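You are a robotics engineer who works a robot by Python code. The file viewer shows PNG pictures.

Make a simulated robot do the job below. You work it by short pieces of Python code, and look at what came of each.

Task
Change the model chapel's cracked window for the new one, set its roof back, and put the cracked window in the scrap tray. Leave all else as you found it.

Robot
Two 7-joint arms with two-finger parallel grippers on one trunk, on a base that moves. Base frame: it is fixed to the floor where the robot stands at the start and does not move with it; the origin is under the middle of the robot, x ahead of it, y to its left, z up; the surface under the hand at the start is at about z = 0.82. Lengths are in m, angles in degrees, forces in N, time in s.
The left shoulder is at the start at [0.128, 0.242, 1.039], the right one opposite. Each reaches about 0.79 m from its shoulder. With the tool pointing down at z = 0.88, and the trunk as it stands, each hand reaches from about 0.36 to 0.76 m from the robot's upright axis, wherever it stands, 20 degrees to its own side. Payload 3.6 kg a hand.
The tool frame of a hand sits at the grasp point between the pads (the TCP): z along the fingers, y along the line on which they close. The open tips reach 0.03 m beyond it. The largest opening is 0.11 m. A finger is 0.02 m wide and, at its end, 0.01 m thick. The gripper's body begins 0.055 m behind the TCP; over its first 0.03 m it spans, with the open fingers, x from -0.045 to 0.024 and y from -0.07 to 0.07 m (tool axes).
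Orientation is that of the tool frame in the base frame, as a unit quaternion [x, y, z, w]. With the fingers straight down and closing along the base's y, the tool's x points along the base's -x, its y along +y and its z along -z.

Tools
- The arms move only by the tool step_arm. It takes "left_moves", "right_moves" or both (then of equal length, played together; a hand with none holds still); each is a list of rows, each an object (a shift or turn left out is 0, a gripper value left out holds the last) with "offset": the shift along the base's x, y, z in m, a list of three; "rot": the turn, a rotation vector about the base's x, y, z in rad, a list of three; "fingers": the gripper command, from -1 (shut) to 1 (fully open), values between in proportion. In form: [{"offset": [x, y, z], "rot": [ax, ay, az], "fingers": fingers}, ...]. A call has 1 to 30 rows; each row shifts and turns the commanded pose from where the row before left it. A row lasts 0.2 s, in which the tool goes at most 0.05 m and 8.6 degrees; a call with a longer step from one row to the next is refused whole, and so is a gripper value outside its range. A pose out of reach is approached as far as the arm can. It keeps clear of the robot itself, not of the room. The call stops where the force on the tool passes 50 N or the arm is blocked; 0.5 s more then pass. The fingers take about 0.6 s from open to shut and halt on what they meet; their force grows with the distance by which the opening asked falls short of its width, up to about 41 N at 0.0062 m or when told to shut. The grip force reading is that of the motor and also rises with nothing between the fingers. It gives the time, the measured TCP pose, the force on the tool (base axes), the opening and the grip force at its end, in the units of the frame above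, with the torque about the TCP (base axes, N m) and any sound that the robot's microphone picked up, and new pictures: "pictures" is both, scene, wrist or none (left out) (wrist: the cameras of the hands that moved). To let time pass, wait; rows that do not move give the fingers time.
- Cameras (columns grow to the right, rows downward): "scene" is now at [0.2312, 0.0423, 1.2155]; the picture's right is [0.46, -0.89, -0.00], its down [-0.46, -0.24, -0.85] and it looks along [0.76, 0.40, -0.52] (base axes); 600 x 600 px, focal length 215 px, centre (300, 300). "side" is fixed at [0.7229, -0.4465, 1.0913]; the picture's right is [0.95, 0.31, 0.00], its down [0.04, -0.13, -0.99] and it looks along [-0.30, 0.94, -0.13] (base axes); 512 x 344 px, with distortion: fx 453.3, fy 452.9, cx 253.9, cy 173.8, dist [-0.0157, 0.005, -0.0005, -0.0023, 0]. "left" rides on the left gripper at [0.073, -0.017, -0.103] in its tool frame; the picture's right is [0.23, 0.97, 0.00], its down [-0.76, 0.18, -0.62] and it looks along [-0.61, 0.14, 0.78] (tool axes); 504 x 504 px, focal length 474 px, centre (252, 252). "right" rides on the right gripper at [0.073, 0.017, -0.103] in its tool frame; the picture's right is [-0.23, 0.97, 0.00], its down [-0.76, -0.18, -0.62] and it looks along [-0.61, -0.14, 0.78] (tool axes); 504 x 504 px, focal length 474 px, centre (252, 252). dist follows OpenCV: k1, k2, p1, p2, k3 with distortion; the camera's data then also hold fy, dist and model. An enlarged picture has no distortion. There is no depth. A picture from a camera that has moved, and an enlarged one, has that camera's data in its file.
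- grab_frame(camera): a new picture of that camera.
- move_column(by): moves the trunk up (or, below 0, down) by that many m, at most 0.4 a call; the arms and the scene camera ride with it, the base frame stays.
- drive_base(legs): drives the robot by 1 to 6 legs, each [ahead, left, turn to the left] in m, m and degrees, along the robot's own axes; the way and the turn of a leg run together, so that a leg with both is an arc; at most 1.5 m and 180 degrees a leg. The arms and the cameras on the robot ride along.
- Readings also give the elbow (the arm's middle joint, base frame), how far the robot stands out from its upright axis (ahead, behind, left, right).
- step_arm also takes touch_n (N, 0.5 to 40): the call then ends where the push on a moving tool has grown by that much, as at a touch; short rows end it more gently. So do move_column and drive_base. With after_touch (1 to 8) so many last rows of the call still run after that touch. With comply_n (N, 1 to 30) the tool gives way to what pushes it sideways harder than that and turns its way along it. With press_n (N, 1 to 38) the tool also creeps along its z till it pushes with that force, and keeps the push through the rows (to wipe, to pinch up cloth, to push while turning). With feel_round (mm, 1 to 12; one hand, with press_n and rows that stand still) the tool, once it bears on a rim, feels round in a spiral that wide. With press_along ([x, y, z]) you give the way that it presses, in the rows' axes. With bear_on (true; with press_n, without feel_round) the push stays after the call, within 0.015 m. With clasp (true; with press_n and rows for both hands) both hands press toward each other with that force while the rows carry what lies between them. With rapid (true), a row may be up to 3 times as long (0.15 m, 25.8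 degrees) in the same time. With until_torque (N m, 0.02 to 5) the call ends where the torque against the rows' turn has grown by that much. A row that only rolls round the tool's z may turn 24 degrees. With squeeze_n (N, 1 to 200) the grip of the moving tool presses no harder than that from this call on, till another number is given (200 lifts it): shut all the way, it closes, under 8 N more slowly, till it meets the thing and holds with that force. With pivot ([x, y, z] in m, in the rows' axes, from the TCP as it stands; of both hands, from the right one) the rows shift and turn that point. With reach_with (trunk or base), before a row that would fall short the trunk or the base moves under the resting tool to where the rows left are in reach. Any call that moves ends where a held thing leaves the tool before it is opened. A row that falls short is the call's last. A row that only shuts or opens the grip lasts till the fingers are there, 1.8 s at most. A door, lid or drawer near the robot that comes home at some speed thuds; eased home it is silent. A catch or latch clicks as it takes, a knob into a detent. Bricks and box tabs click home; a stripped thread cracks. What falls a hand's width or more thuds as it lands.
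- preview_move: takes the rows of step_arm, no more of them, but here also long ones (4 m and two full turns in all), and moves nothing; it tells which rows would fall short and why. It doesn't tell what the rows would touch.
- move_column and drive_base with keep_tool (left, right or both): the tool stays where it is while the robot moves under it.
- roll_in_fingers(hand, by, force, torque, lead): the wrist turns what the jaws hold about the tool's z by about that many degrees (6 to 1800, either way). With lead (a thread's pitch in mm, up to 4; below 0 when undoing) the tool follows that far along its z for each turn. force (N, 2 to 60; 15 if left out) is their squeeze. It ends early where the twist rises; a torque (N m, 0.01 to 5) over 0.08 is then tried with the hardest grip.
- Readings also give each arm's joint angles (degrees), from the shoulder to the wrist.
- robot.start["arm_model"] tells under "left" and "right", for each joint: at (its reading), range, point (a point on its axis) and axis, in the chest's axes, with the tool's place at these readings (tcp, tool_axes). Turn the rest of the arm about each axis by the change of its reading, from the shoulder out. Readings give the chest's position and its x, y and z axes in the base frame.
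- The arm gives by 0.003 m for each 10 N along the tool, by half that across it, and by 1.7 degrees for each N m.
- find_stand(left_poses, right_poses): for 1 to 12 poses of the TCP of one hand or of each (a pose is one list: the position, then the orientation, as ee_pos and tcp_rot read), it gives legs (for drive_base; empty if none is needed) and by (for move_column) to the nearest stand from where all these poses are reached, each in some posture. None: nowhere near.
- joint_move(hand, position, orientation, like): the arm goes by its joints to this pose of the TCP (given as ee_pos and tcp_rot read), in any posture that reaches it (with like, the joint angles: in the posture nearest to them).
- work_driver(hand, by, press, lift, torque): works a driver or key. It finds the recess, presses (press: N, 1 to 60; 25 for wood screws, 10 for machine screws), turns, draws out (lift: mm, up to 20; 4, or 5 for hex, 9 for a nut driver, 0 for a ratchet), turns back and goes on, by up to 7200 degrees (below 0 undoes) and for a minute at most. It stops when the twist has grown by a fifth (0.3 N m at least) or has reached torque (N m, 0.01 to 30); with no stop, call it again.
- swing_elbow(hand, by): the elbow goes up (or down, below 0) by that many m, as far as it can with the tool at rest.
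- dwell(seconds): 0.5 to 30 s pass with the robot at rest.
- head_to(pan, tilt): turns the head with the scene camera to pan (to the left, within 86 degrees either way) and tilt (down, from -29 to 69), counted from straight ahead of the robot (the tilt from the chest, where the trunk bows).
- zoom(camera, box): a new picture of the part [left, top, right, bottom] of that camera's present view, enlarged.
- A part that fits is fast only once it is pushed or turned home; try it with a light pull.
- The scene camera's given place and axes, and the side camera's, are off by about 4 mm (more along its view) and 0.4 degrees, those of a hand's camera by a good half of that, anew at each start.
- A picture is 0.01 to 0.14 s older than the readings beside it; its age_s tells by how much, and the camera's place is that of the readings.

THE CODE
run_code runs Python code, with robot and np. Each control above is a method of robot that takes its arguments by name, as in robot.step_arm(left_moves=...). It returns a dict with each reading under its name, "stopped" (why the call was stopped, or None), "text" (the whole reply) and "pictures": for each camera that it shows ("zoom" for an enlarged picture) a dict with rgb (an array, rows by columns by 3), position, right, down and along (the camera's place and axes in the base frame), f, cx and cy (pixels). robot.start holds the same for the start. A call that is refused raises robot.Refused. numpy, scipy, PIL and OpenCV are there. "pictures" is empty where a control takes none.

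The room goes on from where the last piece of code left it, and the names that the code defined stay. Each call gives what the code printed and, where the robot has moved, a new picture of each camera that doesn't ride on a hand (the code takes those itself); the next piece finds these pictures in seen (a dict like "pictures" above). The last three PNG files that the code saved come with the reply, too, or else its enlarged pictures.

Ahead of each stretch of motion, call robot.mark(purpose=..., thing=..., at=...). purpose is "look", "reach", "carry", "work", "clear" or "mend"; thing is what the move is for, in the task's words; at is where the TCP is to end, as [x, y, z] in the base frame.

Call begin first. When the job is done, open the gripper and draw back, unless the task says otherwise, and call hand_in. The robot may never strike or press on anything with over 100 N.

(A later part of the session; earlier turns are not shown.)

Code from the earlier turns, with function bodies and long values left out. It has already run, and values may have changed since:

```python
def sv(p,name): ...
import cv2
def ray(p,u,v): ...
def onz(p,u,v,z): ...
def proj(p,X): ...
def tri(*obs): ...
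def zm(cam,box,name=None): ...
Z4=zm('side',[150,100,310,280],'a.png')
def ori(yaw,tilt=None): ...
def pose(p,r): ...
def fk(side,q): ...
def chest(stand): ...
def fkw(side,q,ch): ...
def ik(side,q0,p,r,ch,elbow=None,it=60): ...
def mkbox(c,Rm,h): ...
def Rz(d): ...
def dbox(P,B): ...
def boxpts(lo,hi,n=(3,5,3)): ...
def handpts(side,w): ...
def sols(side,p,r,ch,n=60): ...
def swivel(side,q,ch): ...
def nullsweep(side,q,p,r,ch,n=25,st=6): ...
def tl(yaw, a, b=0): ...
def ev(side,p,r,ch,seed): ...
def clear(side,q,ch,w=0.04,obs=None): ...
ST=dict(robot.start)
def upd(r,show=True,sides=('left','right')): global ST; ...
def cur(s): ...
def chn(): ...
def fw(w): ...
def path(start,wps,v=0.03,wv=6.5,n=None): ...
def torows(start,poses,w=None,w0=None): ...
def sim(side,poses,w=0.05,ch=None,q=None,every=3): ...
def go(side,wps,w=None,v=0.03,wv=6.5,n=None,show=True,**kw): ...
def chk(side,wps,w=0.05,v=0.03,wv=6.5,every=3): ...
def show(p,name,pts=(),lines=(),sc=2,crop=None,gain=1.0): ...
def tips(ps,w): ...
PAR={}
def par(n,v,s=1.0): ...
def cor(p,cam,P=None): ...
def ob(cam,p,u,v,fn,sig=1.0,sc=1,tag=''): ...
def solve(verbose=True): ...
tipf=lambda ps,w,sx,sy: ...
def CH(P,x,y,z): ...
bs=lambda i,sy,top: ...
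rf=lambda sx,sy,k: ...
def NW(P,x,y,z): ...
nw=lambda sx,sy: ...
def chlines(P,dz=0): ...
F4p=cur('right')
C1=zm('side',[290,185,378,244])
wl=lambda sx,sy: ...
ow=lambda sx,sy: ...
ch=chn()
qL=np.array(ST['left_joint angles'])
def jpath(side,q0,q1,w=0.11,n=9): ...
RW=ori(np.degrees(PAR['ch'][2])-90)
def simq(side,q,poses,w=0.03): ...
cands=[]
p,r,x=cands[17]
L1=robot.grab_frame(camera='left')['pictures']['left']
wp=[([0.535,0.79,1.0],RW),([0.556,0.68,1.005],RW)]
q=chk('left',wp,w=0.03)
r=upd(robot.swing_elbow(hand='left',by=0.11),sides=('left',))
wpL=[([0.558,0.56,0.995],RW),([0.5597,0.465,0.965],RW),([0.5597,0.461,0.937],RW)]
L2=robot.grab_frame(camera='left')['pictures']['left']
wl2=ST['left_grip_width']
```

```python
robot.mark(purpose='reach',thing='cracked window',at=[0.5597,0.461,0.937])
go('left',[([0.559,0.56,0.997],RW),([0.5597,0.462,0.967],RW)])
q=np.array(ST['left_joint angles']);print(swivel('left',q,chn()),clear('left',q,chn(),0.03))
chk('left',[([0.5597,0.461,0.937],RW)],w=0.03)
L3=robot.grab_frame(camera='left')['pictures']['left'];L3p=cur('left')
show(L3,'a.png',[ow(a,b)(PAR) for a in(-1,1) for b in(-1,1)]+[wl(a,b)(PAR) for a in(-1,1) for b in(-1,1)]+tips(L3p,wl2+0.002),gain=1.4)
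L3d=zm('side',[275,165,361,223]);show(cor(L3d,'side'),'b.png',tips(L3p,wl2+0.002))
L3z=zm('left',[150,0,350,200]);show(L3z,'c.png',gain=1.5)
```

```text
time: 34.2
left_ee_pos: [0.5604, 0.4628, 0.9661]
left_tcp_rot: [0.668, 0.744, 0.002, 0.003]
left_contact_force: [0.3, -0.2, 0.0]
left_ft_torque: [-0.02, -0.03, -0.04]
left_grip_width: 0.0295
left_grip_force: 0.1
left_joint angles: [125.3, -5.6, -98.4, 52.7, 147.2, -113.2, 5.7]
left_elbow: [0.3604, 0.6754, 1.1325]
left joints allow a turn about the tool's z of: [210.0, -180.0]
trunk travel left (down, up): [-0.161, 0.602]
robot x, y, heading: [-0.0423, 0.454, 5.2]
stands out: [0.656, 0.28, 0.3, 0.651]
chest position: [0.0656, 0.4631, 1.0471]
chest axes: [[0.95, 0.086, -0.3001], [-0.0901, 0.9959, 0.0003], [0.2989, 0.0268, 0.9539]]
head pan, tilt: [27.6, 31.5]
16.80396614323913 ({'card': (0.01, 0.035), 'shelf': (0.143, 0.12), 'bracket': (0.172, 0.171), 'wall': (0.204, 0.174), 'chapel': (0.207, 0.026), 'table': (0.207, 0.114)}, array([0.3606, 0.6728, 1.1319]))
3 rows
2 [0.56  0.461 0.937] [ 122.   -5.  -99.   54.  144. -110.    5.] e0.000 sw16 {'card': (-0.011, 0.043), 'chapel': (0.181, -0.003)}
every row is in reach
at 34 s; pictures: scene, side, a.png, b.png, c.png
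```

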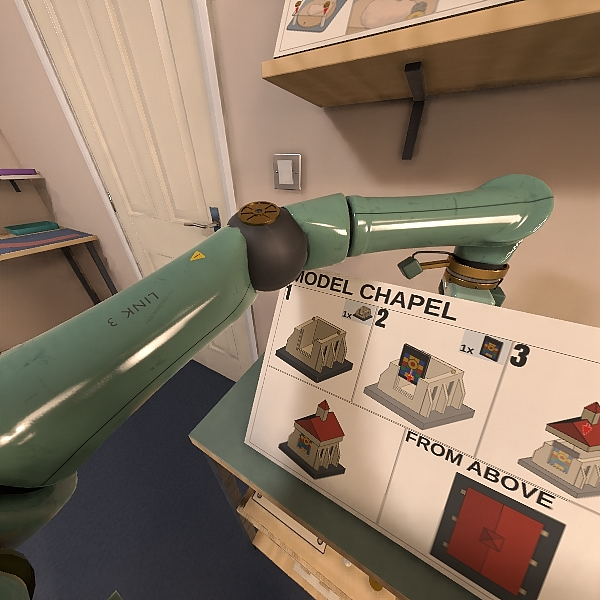

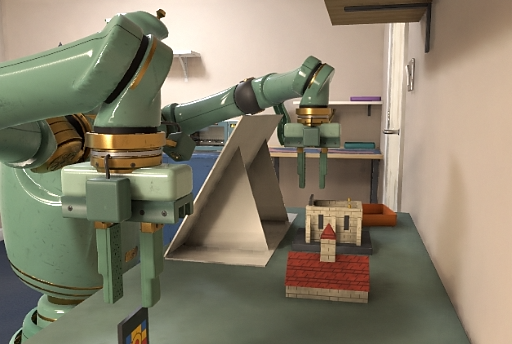

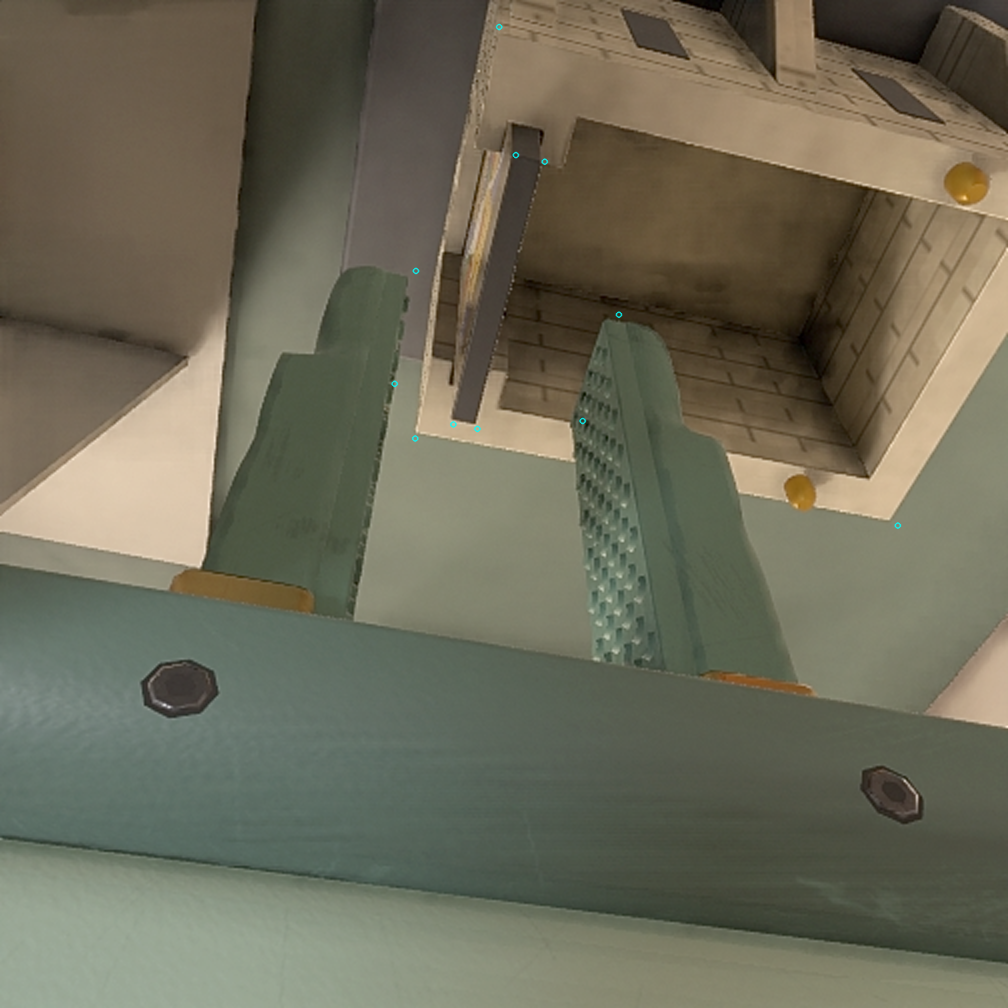

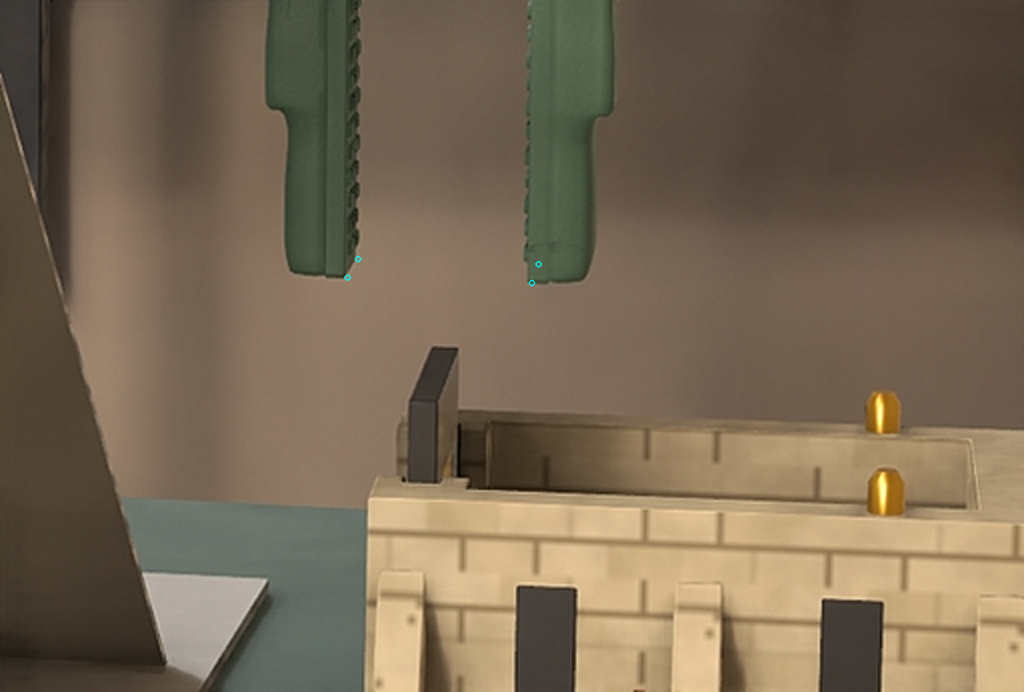

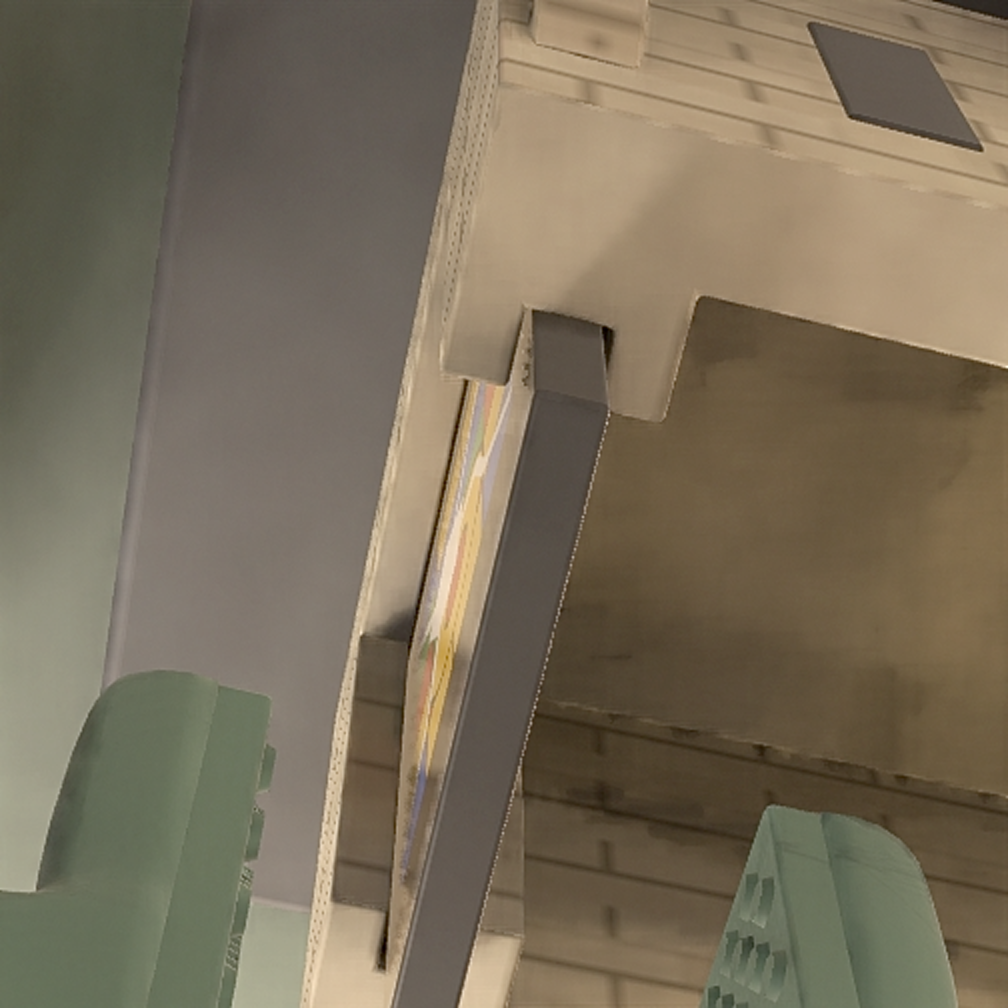

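```python
K1=zm('side',[220,65,320,132]);q=np.array(ST['left_joint angles']);pts=fkw('left',q,chn())[2]
show(cor(K1,'side'),'a.png',list(np.linspace(pts[4],pts[5],6))+[pts[3]]+list(np.linspace([0.484,0.297,1.084],PAR['c2'],5)),gain=1.2)
print(np.linspace(pts[4],pts[5],6))
Z4b=zm('side',[150,100,310,280])
def shift(a,b,box):
    x0,y0,x1,y1=box;f=lambda p:cv2.cvtColor(np.asarray(p['rgb']).astype('uint8'),cv2.COLOR_RGB2GRAY)[y0:y1,x0:x1].astype('float32')
    M=np.eye(2,3,dtype='float32');cc,M=cv2.findTransformECC(f(a),f(b),M,cv2.MOTION_TRANSLATION,(3,100,1e-6),None,3);return round(cc,3),M[:,2]
print(shift(Z4,Z4b,(230,200,370,330)),shift(Z4,Z4b,(260,30,360,120)))
for (a,b),uv in {(1,-1):(271,697),(1,1):(768,808)}.items(): ob('left',L3z,*uv,tipf(L3p,wl2,a,b),2,2)
ob('left',L3,572,426,tipf(L3p,wl2,-1,1),1,2)
for (a,b),uv in {(-1,1):(536,390),(1,1):(610,405)}.items(): ob('left',L3z,*uv,ow(a,b),3,2)
for (a,b),uv in {(-1,-1):(452,419),(1,-1):(476,423)}.items(): ob('left',L3,*uv,ow(a,b),1.5,2)
for (a,b),uv in {(-1,-1):(416,432),(1,-1):(890,520)}.items(): ob('left',L3,*uv,wl(a,b),1.5,2)
ob('left',L3z,499,82,wl(-1,1),3,2)
ob('side',L3d,346,277,tipf(L3p,wl2,-1,-1),1.5,2);ob('side',L3d,530,283,tipf(L3p,wl2,-1,1),1.5,2)
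solve();print(CH(PAR,*PAR['ow']))
def toCH(X): return Rz(-np.degrees(PAR['ch'][2]))@(np.array(X)-[PAR['ch'][0],PAR['ch'][1],0])
c=cor(L3z,'left');zw=PAR['wall'][2]
for n,uv in dict(gl=(524,305),gr=(614,326),lipl=(506,384),lipl0=(441,372),lipr=(663,422),inner=(698,295),farlip0=(333,900),farlip1=(385,910),fargl=(375,970),farlipr=(522,936)).items(): print(n,toCH(onz(c,uv[0]/2,uv[1]/2,zw)))
for x in sorted(nullsweep('left',q,[0.5597,0.461,0.94],RW,chn())[1:],key=lambda x:swivel('left',x,chn()))[-12:]: print(round(swivel('left',x,chn())),x.round(0),clear('left',x,chn(),0.03)[0]['card'])
```

```text
[[0.4382 0.6171 1.1467]
 [0.4621 0.5861 1.1486]
 [0.486  0.5552 1.1506]
 [0.5099 0.5242 1.1526]
 [0.5338 0.4933 1.1546]
 [0.5577 0.4623 1.1566]]
(0.986, array([ 0.0253, -0.4546], dtype=float32)) (0.968, array([0.1066, 0.2518], dtype=float32))
side_t [ 0.0004  0.0004 -0.005 ] +- [0.0005 0.0011 0.001 ]
side_r [-0.0013  0.0031 -0.0033] +- [0.0009 0.0007 0.0016]
scene_t [0.0006 0.0053 0.0083] +- [0.0018 0.0023 0.0008]
scene_r [-0.0054  0.004   0.0002] +- [0.0042 0.003  0.0028]
right_t [ 0.0021 -0.0002  0.0033] +- [0.0005 0.0008 0.0011]
right_r [-0.0009  0.0025  0.0004] +- [0.0033 0.0032 0.0028]
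left_t [ 0.0016 -0.     -0.0032] +- [0.0006 0.0008 0.0014]
left_r [-0.0011 -0.0009 -0.0021] +- [0.0036 0.0035 0.0037]
tip [0.0098 0.0009 0.0295] +- [0.0002 0.0001 0.0009]
ch [0.6065 0.4673 0.1125] +- [0.0002 0.0004 0.0026]
zt [0.8217] +- [0.0012]
base [-0.0789  0.0748  0.0647  0.012 ] +- [0.0004 0.0005 0.0009 0.0007]
roof [0.061  0.0448 0.9045 0.9226 0.9605] +- [0.0002 0.0006 0.0011 0.001  0.001 ]
stp [ 0.0109  0.9862  1.0089 -0.0003] +- [0.0003 0.001  0.0011 0.0003]
c1 [0.5124 0.2846 0.8235] +- [0.0006 0.0009 0.0012]
c2 [0.4343 0.699  1.086 ] +- [0.0021 0.0028 0.0018]
nw [ 0.4887 -0.0905  0.8978  0.08  ] +- [0.0002 0.0003 0.001  0.0046]
wd [0.0023 0.0259] +- [0.0001 0.0001]
wall [0.0549 0.0398 0.9046] +- [0.0002 0.0004 0.001 ]
ow [-0.0468  0.0003  0.9182] +- [0.0002 0.0003 0.001 ]
res right  [148.5 165. ] [-1.1 -2.2]
res right  [334.5 124.5] [-2.1 -1.4]
res side  [176. 150.] [0.  4.2]
res side  [338. 153.] [-0.5  5.5]
res right  [341.5 262. ] [0.4 5.2]
res right  [155.5 430. ] [2. 7.]
[0.56   0.4623 0.9182]
gl [-0.0499  0.0269  0.9046]
gr [-0.0437  0.0269  0.9046]
lipl [-0.0499  0.0216  0.9046]
lipl0 [-0.0544  0.0214  0.9046]
lipr [-0.0387  0.0214  0.9046]
inner [-0.0387  0.0301  0.9046]
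farlip0 [-0.0543 -0.0208  0.9046]
farlip1 [-0.0501 -0.0208  0.9046]
fargl [-0.0498 -0.0264  0.9046]
farlipr [-0.039  -0.0207  0.9046]
-10 [ 111.   -6.  -77.   54.  132. -129.   17.] (-0.049, 0.044)
-6 [ 113.   -5.  -80.   54.  133. -126.   15.] (-0.043, 0.044)
-1 [ 115.   -5.  -84.   54.  135. -122.   13.] (-0.036, 0.044)
3 [ 117.   -5.  -88.   54.  137. -119.   11.] (-0.03, 0.044)
7 [ 119.   -5.  -92.   54.  139. -116.    9.] (-0.023, 0.044)
12 [ 121.   -5.  -95.   54.  142. -113.    7.] (-0.016, 0.044)
21 [ 125.   -6. -103.   54.  147. -107.    3.] (-0.002, 0.044)
25 [ 126.   -6. -107.   54.  149. -105.    1.] (0.005, 0.044)
29 [ 128.   -7. -111.   54.  152. -102.   -1.] (0.012, 0.044)
34 [ 130.   -8. -114.   54.  155. -100.   -3.] (0.018, 0.044)
38 [ 132.   -8. -118.   54.  158.  -98.   -5.] (0.024, 0.044)
42 [ 133.   -9. -122.   54.  161.  -96.   -8.] (0.027, 0.044)
at 34 s; pictures: a.png
```

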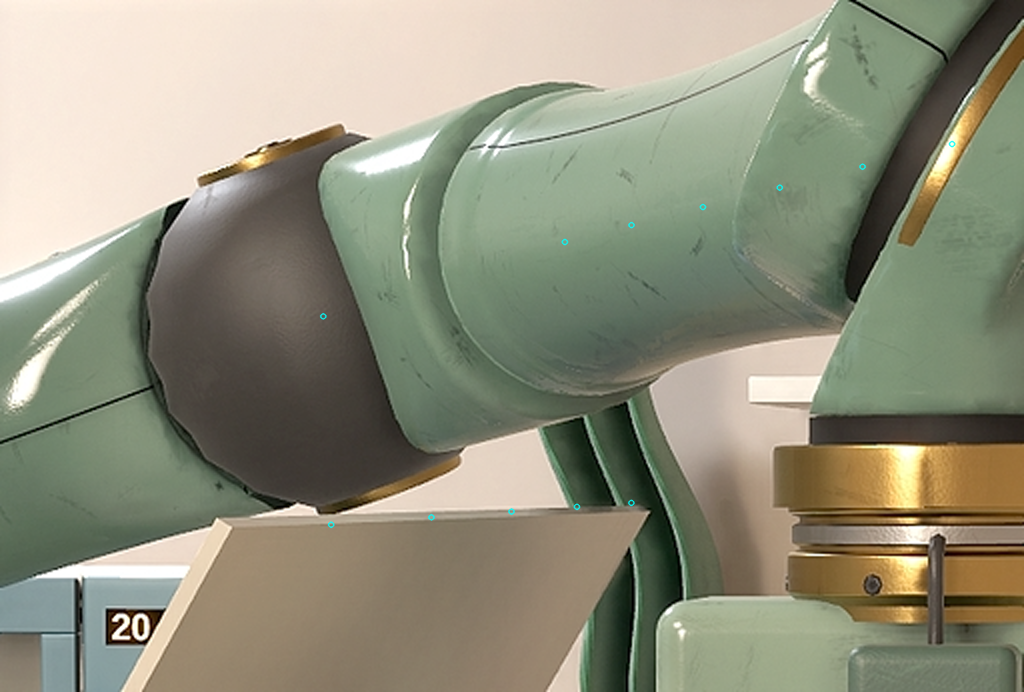

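```python
def onplaneY(c,u,v,ych=0.0):
    o,d=ray(c,u,v);n=Rz(np.degrees(PAR['ch'][2]))[:,1];X0=CH(PAR,0,ych,0);return o+d*((X0-o)@n)/(d@n)
c=cor(L3d,'side')
a=toCH(onplaneY(c,438/2,280/2,-0.0095));b=toCH(onplaneY(c,424/2,401/2,-0.0257));print('fingers',a,'window',b,'tcp',toCH(L3p[0]))
c=cor(L3,'left');print('left cam',toCH(onz(c,0.25*(407+605),0.25*(277+320),L3p[0][2]-0.0295)),toCH(onz(c,464/2,421/2,0.9182)),toCH(onz(cor(L3z,'left'),573/2,397/2,0.9182)))
dx=float(np.clip(b[0]-a[0],-0.0012,0))
robot.mark(purpose='reach',thing='cracked window',at=[0.5595,0.4623,0.939])
r=upd(robot.swing_elbow(hand='left',by=0.05),False);print(ST['left_joint angles'],ST['left_elbow'],ST['left_ee_pos'])
d=np.array([L3p[0][0]+dx,0.4623,0.939])-cur('left')[0];rv=(RW*cur('left')[1].inv()).as_rotvec();print(d,rv)
r=upd(robot.step_arm(left_moves=[{'offset':list(d*f),'rot':list(rv*f),'fingers':fw(0.02)} for f in(0.4,0.4,0.2)]),sides=('left',))
q=np.array(ST['left_joint angles']);print(swivel('left',q,chn()),clear('left',q,chn(),0.03)[0]['card'])
K1=zm('side',[220,65,320,132]);show(K1,'a.png')
L4d=zm('side',[275,165,361,223]);show(L4d,'b.png')
L4z=zm('left',[150,40,370,260]);show(L4z,'c.png',gain=1.4)
```

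```text
fingers [-0.046  -0.0095  0.9365] window [-0.0469 -0.0257  0.9184] tcp [-0.0463  0.0007  0.9661]
left cam [-0.0466  0.0105  0.9366] [-0.0465 -0.0253  0.9182] [-0.0466  0.0262  0.9182]
[130.6, -7.2, -110.0, 52.5, 155.1, -105.3, -1.0] [0.3507, 0.6652, 1.1545] [0.5604, 0.4626, 0.9662]
[-0.0009 -0.0003 -0.0272] [0.001  0.0071 0.0067]
time: 36.6
left_ee_pos: [0.5579, 0.462, 0.9392]
left_tcp_rot: [0.664, 0.747, -0.002, -0.001]
left_contact_force: [0.2, 0.0, 0.1]
left_ft_torque: [0.0, 0.04, -0.01]
left_grip_width: 0.0196
left_grip_force: 0.1
left_joint angles: [125.8, -5.9, -105.8, 54.5, 148.7, -105.2, 1.9]
left_elbow: [0.3603, 0.6745, 1.1312]
left joints allow a turn about the tool's z of: [210.0, -180.0]
trunk travel left (down, up): [-0.162, 0.602]
robot x, y, heading: [-0.0423, 0.454, 5.2]
stands out: [0.656, 0.28, 0.3, 0.651]
chest position: [0.0659, 0.4628, 1.0482]
chest axes: [[0.9503, 0.0861, -0.2991], [-0.0901, 0.9959, 0.0003], [0.2979, 0.0267, 0.9542]]
head pan, tilt: [27.6, 31.5]
23.795714348799663 (0.003, 0.044)
at 37 s; pictures: scene, side, a.png, b.png, c.png
```

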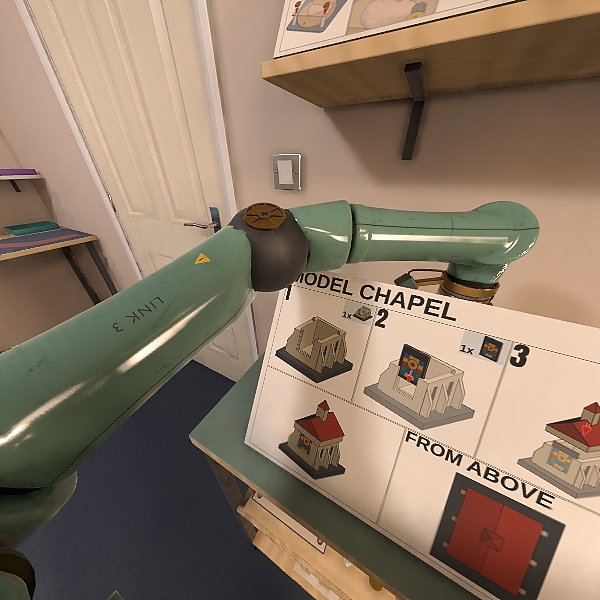

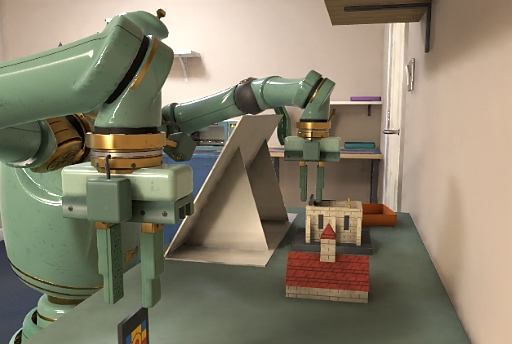

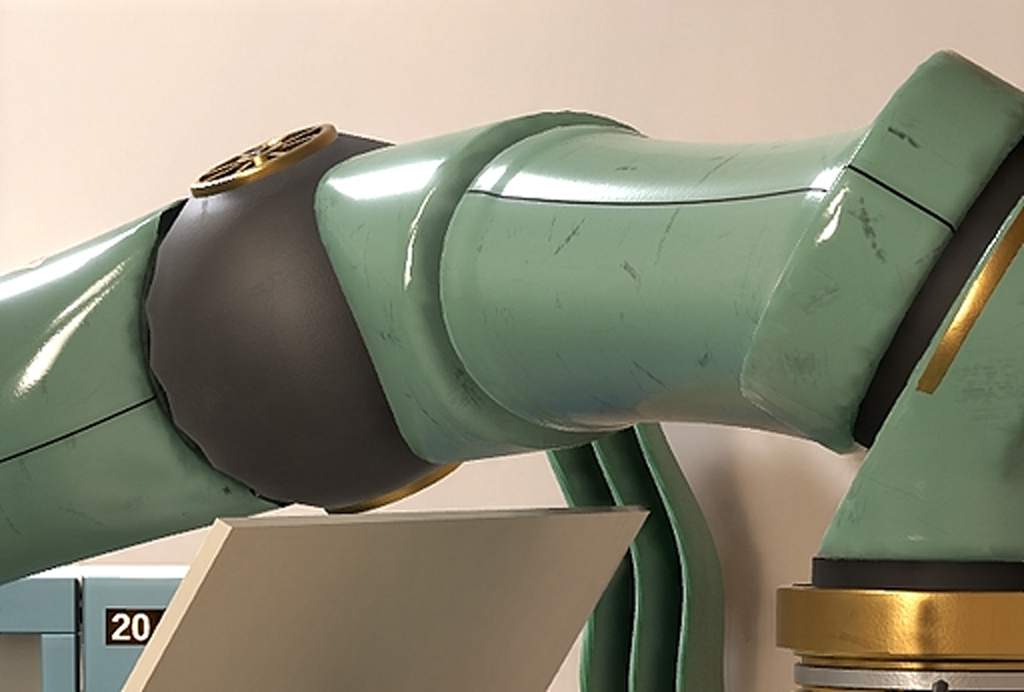

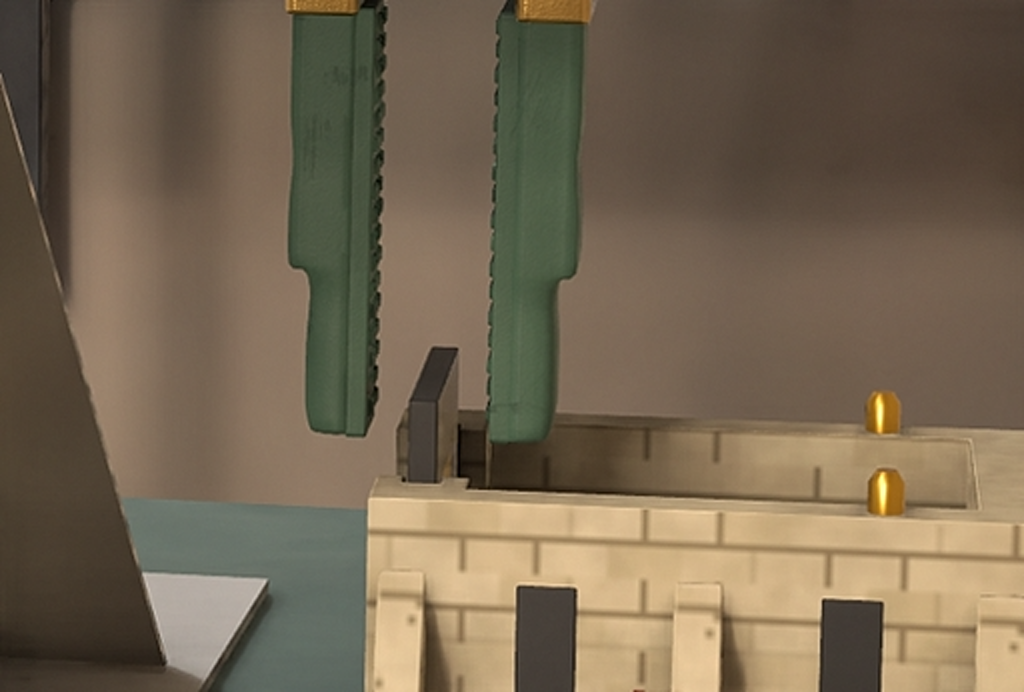

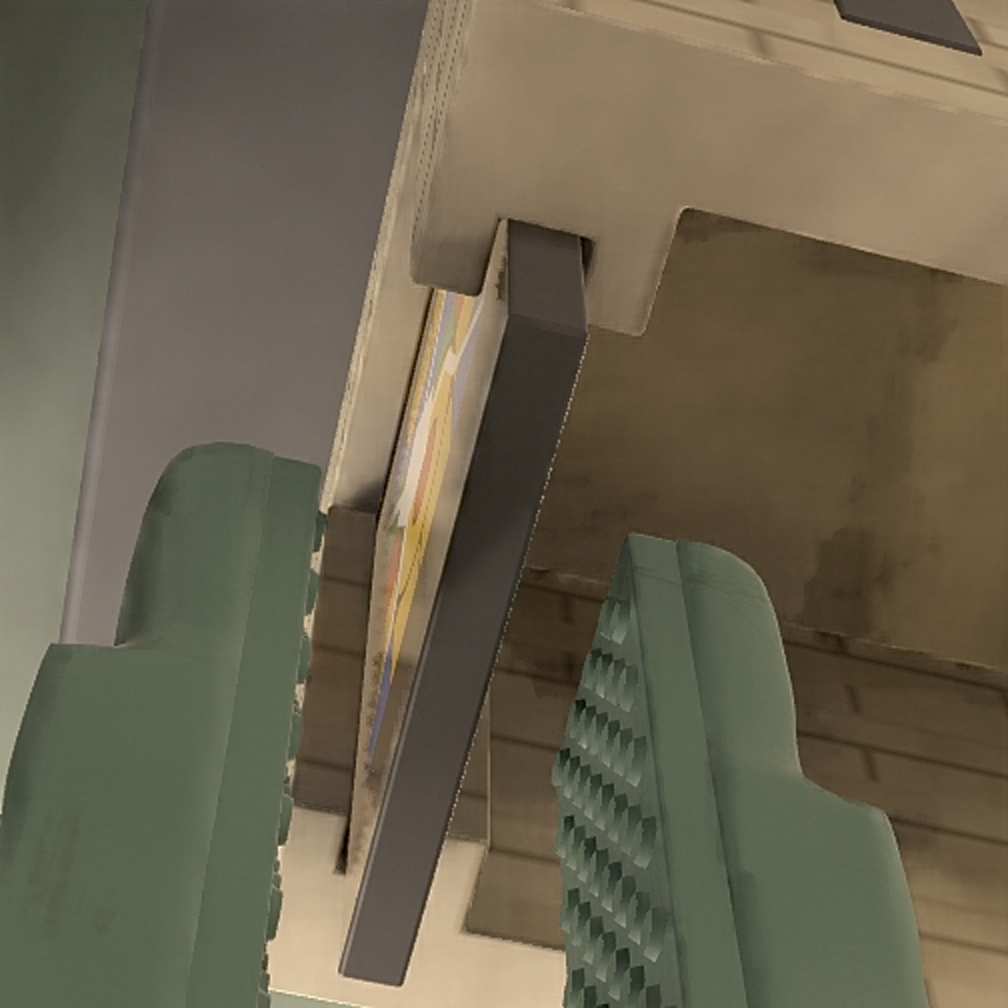

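```python
r=upd(robot.step_arm(left_moves=[{'fingers':-1}],squeeze_n=25),False);print(ST['left_grip_width'],ST['left_grip_force'],ST['left_contact_force'],ST['left_elbow'],ST['left_ee_pos'])
OLD_G=cur('left');L5z=zm('left',[150,40,370,260])
if 0.002<ST['left_grip_width']<0.008:
    robot.mark(purpose='work',thing='cracked window',at=[0.559,0.462,1.011])
    r=upd(robot.step_arm(left_moves=[{'offset':[0.0005,0,0.005]}]+[{'offset':[0,0,0.005]}]*13+[{'offset':[0,0,0.002]}],touch_n=8),sides=('left',))
q=np.array(ST['left_joint angles']);print(swivel('left',q,chn()),clear('left',q,chn(),0.005)[0]['card'])
L6d=zm('side',[270,150,370,217]);show(L6d,'a.png')
L6=robot.grab_frame(camera='left')['pictures']['left'];show(L6,'b.png',gain=1.4)
C2=zm('side',[290,185,378,244]);print(shift(C1,C2,(100,140,420,260)))
```

```text
0.004 22.4 [-0.4, 0.5, -0.1] [0.3603, 0.6745, 1.1312] [0.5578, 0.4625, 0.9388]
time: 41.0
left_ee_pos: [0.5594, 0.4605, 1.013]
left_tcp_rot: [0.664, 0.748, 0.0, 0.0]
left_contact_force: [0.4, 0.3, 0.3]
left_ft_torque: [0.0, -0.01, -0.03]
left_grip_width: 0.004
left_grip_force: 22.3
left_joint angles: [125.5, -8.5, -88.9, 44.8, 149.2, -126.9, 11.5]
left_elbow: [0.3586, 0.6588, 1.1404]
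left joints allow a turn about the tool's z of: [210.0, -170.0]
trunk travel left (down, up): [-0.162, 0.602]
robot x, y, heading: [-0.0423, 0.454, 5.2]
stands out: [0.657, 0.28, 0.302, 0.651]
chest position: [0.0656, 0.4628, 1.0489]
chest axes: [[0.9506, 0.0861, -0.2983], [-0.0901, 0.9959, 0.0002], [0.2971, 0.0267, 0.9545]]
head pan, tilt: [27.6, 31.5]
8.312472084298337 (0.028, 0.029)
(0.999, array([-0.127 , -0.0171], dtype=float32))
at 41 s; pictures: scene, side, a.png, b.png
```

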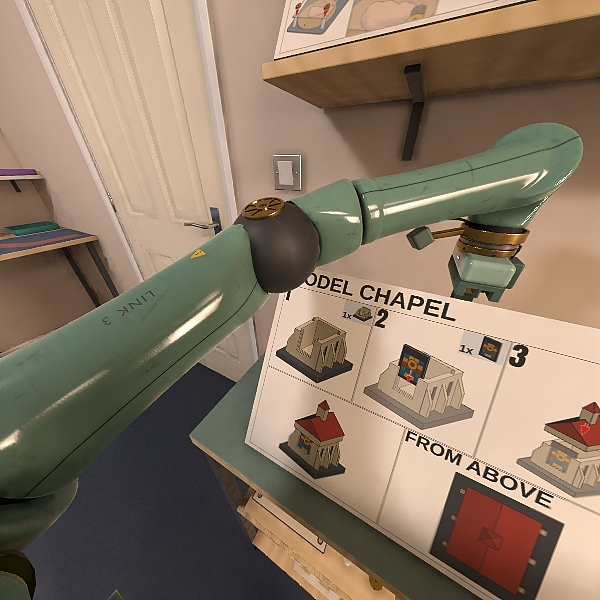

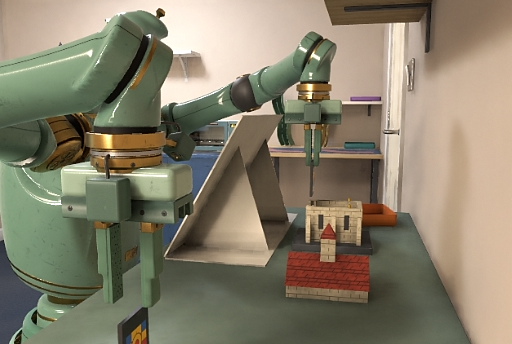

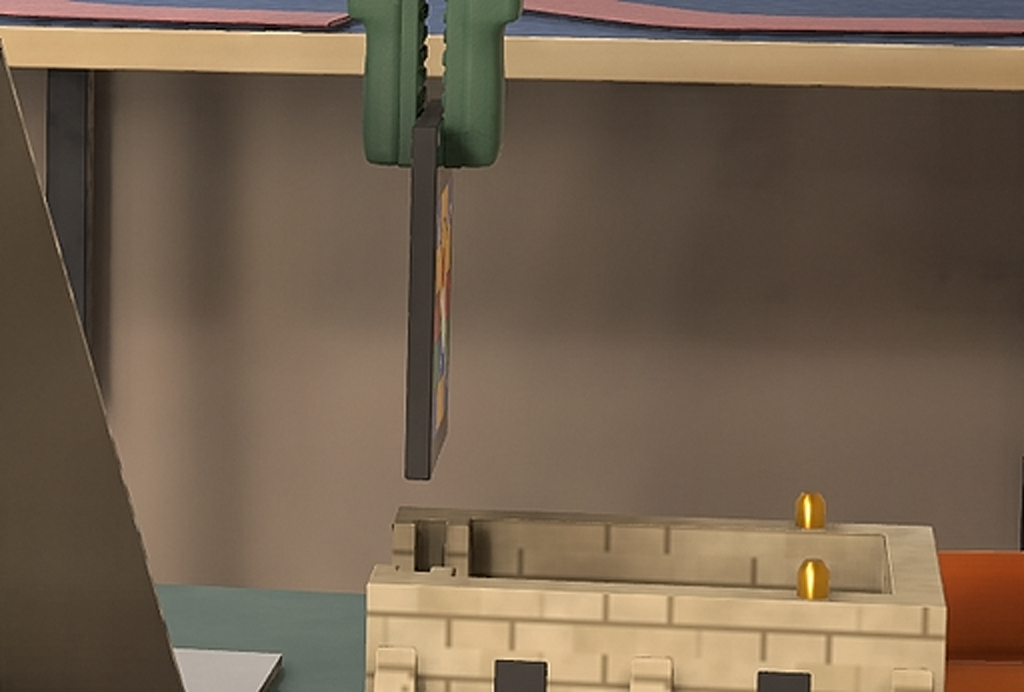

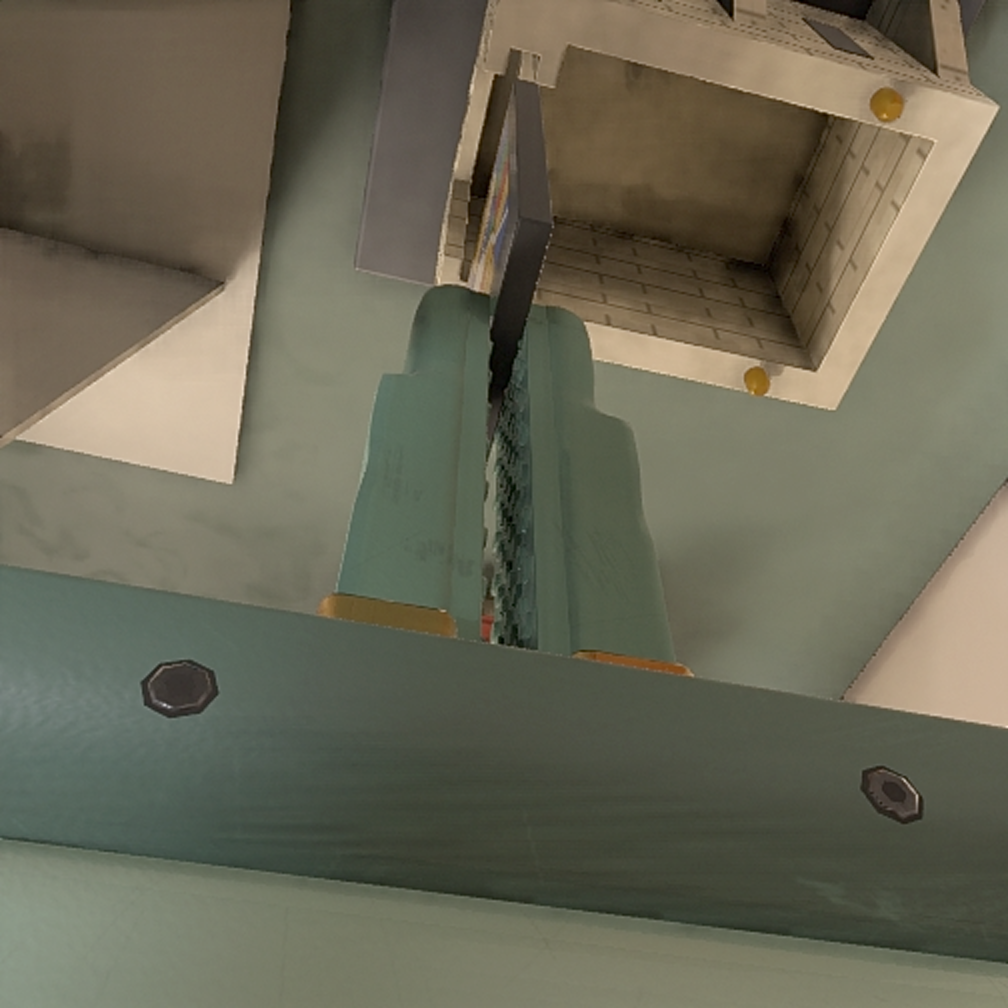

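```python
G5=zm('side',[290,185,350,225]);show(G5,'a.png',gain=1.3)
L6z=zm('left',[200,0,320,120]);show(L6z,'b.png',gain=1.4)
wpT=[([0.572,0.56,1.015],RW),([0.61,0.69,1.005],tl(-100,0,8)),([0.625,0.725,0.985],tl(-112,0,20))]
q=chk('left',wpT,w=0.005,every=2)
print('lay down')
sim('left',path((np.array(wpT[-1][0]),wpT[-1][1]),[([0.613,0.72,0.892],tl(-120,0,45))]),w=0.02,q=q,every=2)
print(cur('right')[0])
```

```text
13 rows
1 [0.562 0.489 1.014] [ 125.   -3.  -89.   51.  149. -127.   12.] e0.000 sw8 {'card': (0.027, 0.035), 'shelf': (0.095, 0.072), 'chapel': (0.243, 0.074)}
3 [0.57  0.546 1.015] [ 125.    6.  -89.   57.  149. -128.   10.] e0.000 sw6 {'card': (0.023, 0.049), 'shelf': (0.094, 0.071), 'chapel': (0.255, 0.076)}
5 [0.582 0.604 1.014] [ 123.   14.  -86.   62.  144. -128.    1.] e0.000 sw1 {'card': (0.023, 0.061), 'shelf': (0.095, 0.072), 'bracket': (0.083, 0.06)}
7 [0.6   0.663 1.009] [ 119.   21.  -81.   63.  137. -128.  -12.] e0.000 sw-6 {'card': (0.037, 0.076), 'shelf': (0.101, 0.078), 'bracket': (0.089, 0.066)}
9 [0.615 0.702 1.001] [ 115.   26.  -74.   66.  128. -124.  -26.] e0.000 sw-13 {'card': (0.054, 0.082)}
11 [0.623 0.722 0.988] [ 109.   31.  -68.   71.  118. -115.  -39.] e0.000 sw-19 {'card': (0.065, 0.086)}
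12 [0.625 0.725 0.985] [ 108.   32.  -67.   73.  116. -114.  -42.] e0.000 sw-20 {'card': (0.066, 0.088)}
every row is in reach
lay down
1 [0.623 0.724 0.966] [ 103.   36.  -64.   79.  110. -106.  -45.] e0.000 sw-21 {'card': (0.063, 0.071)}
3 [0.618 0.722 0.929] [ 92.  42. -59.  90.  98. -90. -53.] e0.000 sw-23 {'card': (0.061, 0.042), 'table': (0.14, 0.069)}
5 [0.614 0.72  0.898] [ 82.  46. -55.  96.  89. -76. -60.] e0.000 sw-24 {'card': (0.071, 0.048), 'table': (0.125, 0.038)}
6 [0.613 0.72  0.892] [ 80.  46. -54.  97.  87. -73. -62.] e0.000 sw-24 {'card': (0.074, 0.051), 'table': (0.122, 0.032)}
[ 0.4894 -0.0917  0.9399]
at 41 s; pictures: scene, side, a.png, b.png
```

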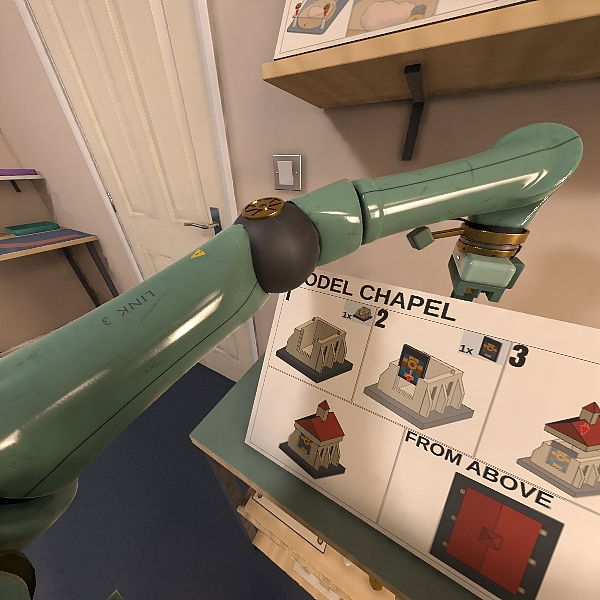

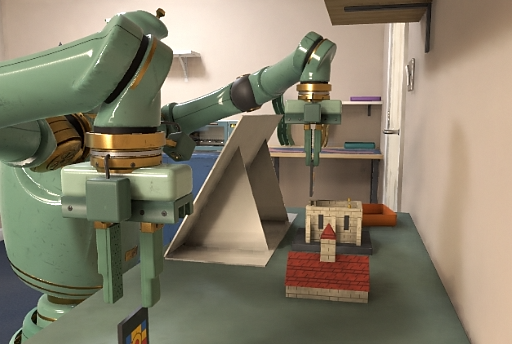

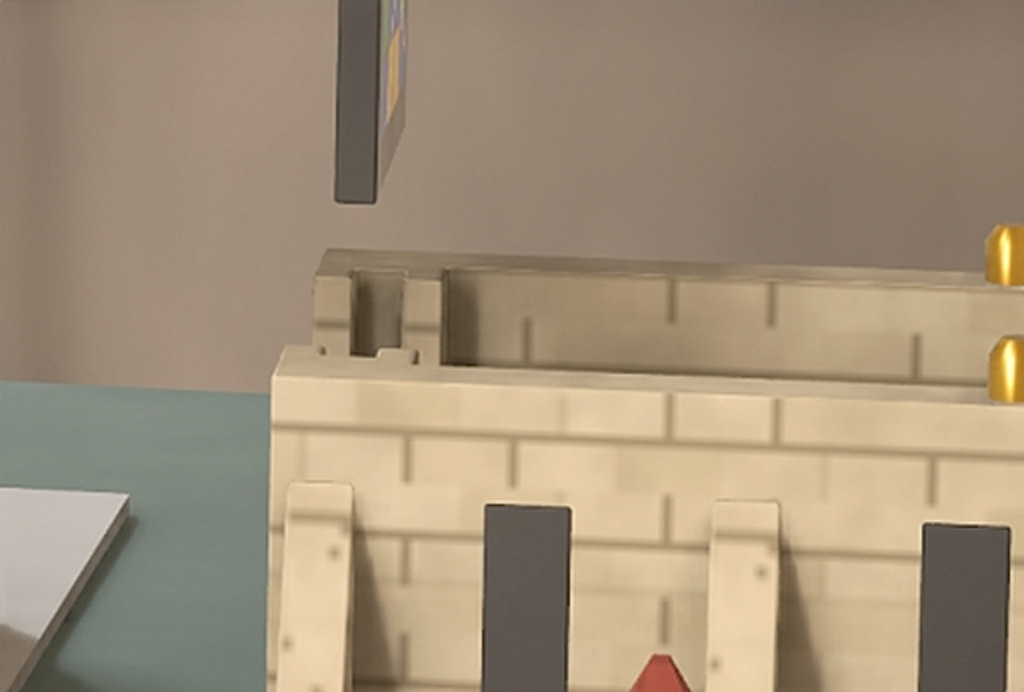

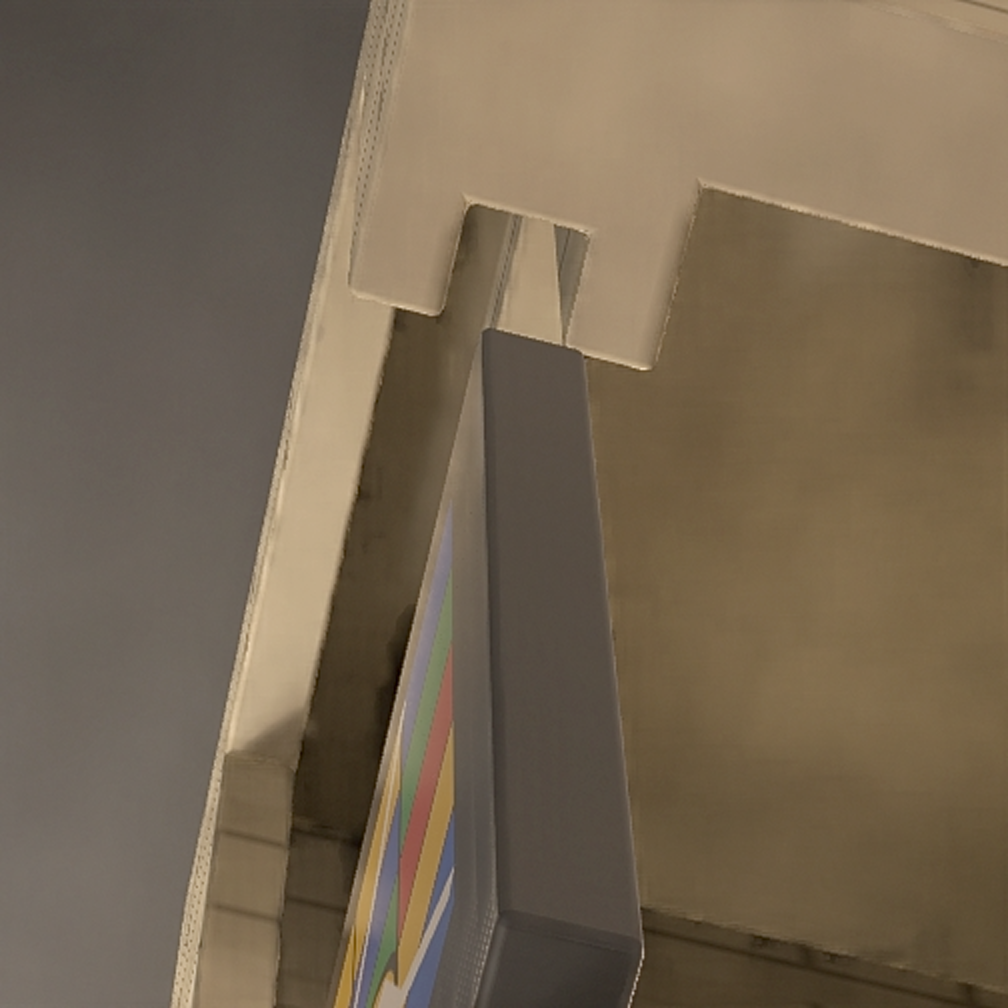

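```python
wpT=[([0.564,0.55,1.025],RW),([0.575,0.68,1.022],tl(-88,0,2)),([0.612,0.735,0.99],tl(-110,0,18))]
s=cur('left');pl=path(s,wpT);sim('left',pl,0.005,every=2);rl=torows(s,pl)
s=cur('right');d=np.array([0.4887,-0.0905,0.9163])-F4p[0];print(d)
rr=torows(s,path(s,[(s[0]+d,s[1])],n=len(rl)));rr[len(rl)-4]['fingers']=fw(0.018)
robot.mark(purpose='carry',thing='cracked window',at=[0.612,0.735,0.99])
r=upd(robot.step_arm(left_moves=rl,right_moves=rr))
H9z=zm('right',[140,20,360,240]);show(H9z,'a.png',gain=1.2)
F5d=zm('side',[85,275,185,342]);show(F5d,'b.png')
def totool(side,X): p,r=cur(side);return r.inv().apply(np.array(X)-p)
c=cor(H9z,'right')
print([totool('right',nw(a,b)(PAR)) for a in(-1,1) for b in(-1,1)],[proj(c,nw(a,b)(PAR))*2 for a in(-1,1) for b in(-1,1)])
```

```text
1 [0.561 0.489 1.019] [ 126.   -3.  -89.   51.  150. -127.   12.] e0.000 sw8 {'card': (0.03, 0.033), 'shelf': (0.091, 0.068), 'chapel': (0.247, 0.079)}
3 [0.564 0.546 1.025] [ 126.    6.  -89.   58.  151. -129.   11.] e0.000 sw6 {'card': (0.031, 0.043), 'shelf': (0.084, 0.061), 'bracket': (0.096, 0.073)}
5 [0.568 0.609 1.024] [ 125.   16.  -88.   64.  149. -130.    7.] e0.000 sw3 {'card': (0.036, 0.051), 'shelf': (0.085, 0.062), 'bracket': (0.075, 0.052)}
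7 [0.573 0.666 1.023] [ 124.   23.  -86.   67.  147. -131.    1.] e0.000 sw-1 {'card': (0.055, 0.06), 'shelf': (0.086, 0.063), 'bracket': (0.079, 0.056)}
9 [0.583 0.702 1.017] [ 120.   29.  -79.   71.  138. -129.  -11.] e0.000 sw-8 {'card': (0.065, 0.062), 'shelf': (0.093, 0.07)}
11 [0.601 0.728 1.   ] [ 112.   33.  -70.   74.  125. -123.  -28.] e0.000 sw-16 {'card': (0.069, 0.067)}
13 [0.612 0.735 0.99 ] [ 108.   34.  -66.   75.  119. -118.  -37.] e0.000 sw-20 {'card': (0.071, 0.076)}
[-0.0003  0.001  -0.0238]
time: 44.4
left_ee_pos: [0.6138, 0.7369, 0.9879]
left_tcp_rot: [0.809, 0.567, 0.091, 0.128]
left_contact_force: [-0.3, 0.4, 1.3]
left_ft_torque: [-0.01, 0.0, -0.01]
left_grip_width: 0.004
left_grip_force: 22.5
left_joint angles: [107.9, 33.6, -66.0, 74.0, 118.9, -118.3, -37.2]
left_elbow: [0.3221, 0.8819, 1.0572]
right_ee_pos: [0.4876, -0.0918, 0.9156]
right_tcp_rot: [0.677, 0.736, 0.0, -0.002]
right_contact_force: [0.1, 0.3, 0.4]
right_ft_torque: [-0.02, 0.01, -0.01]
right_grip_width: 0.0184
right_grip_force: 0.1
right_joint angles: [143.7, 80.9, -121.0, 79.0, -125.5, 118.4, -132.8]
right_elbow: [0.2004, -0.0692, 1.0753]
left joints allow a turn about the tool's z of: [150.0, -240.0]
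right joints allow a turn about the tool's z of: [310.0, -40.0]
trunk travel left (down, up): [-0.162, 0.602]
robot x, y, heading: [-0.0423, 0.454, 5.2]
stands out: [0.722, 0.28, 0.469, 0.65]
chest position: [0.0655, 0.4629, 1.0489]
chest axes: [[0.9506, 0.0861, -0.2982], [-0.0901, 0.9959, 0.0002], [0.297, 0.0267, 0.9545]]
head pan, tilt: [27.6, 31.5]
[array([-0.0246, -0.0012,  0.0177]), array([ 0.0271, -0.001 ,  0.0179]), array([-0.0247,  0.0035,  0.0177]), array([0.027 , 0.0036, 0.0178])] [array([ 531.4287, 1086.817 ]), array([331.2185, 391.195 ]), array([ 596.0533, 1075.403 ]), array([411.4437, 373.1205])]
at 44 s; pictures: scene, side, a.png, b.png
```

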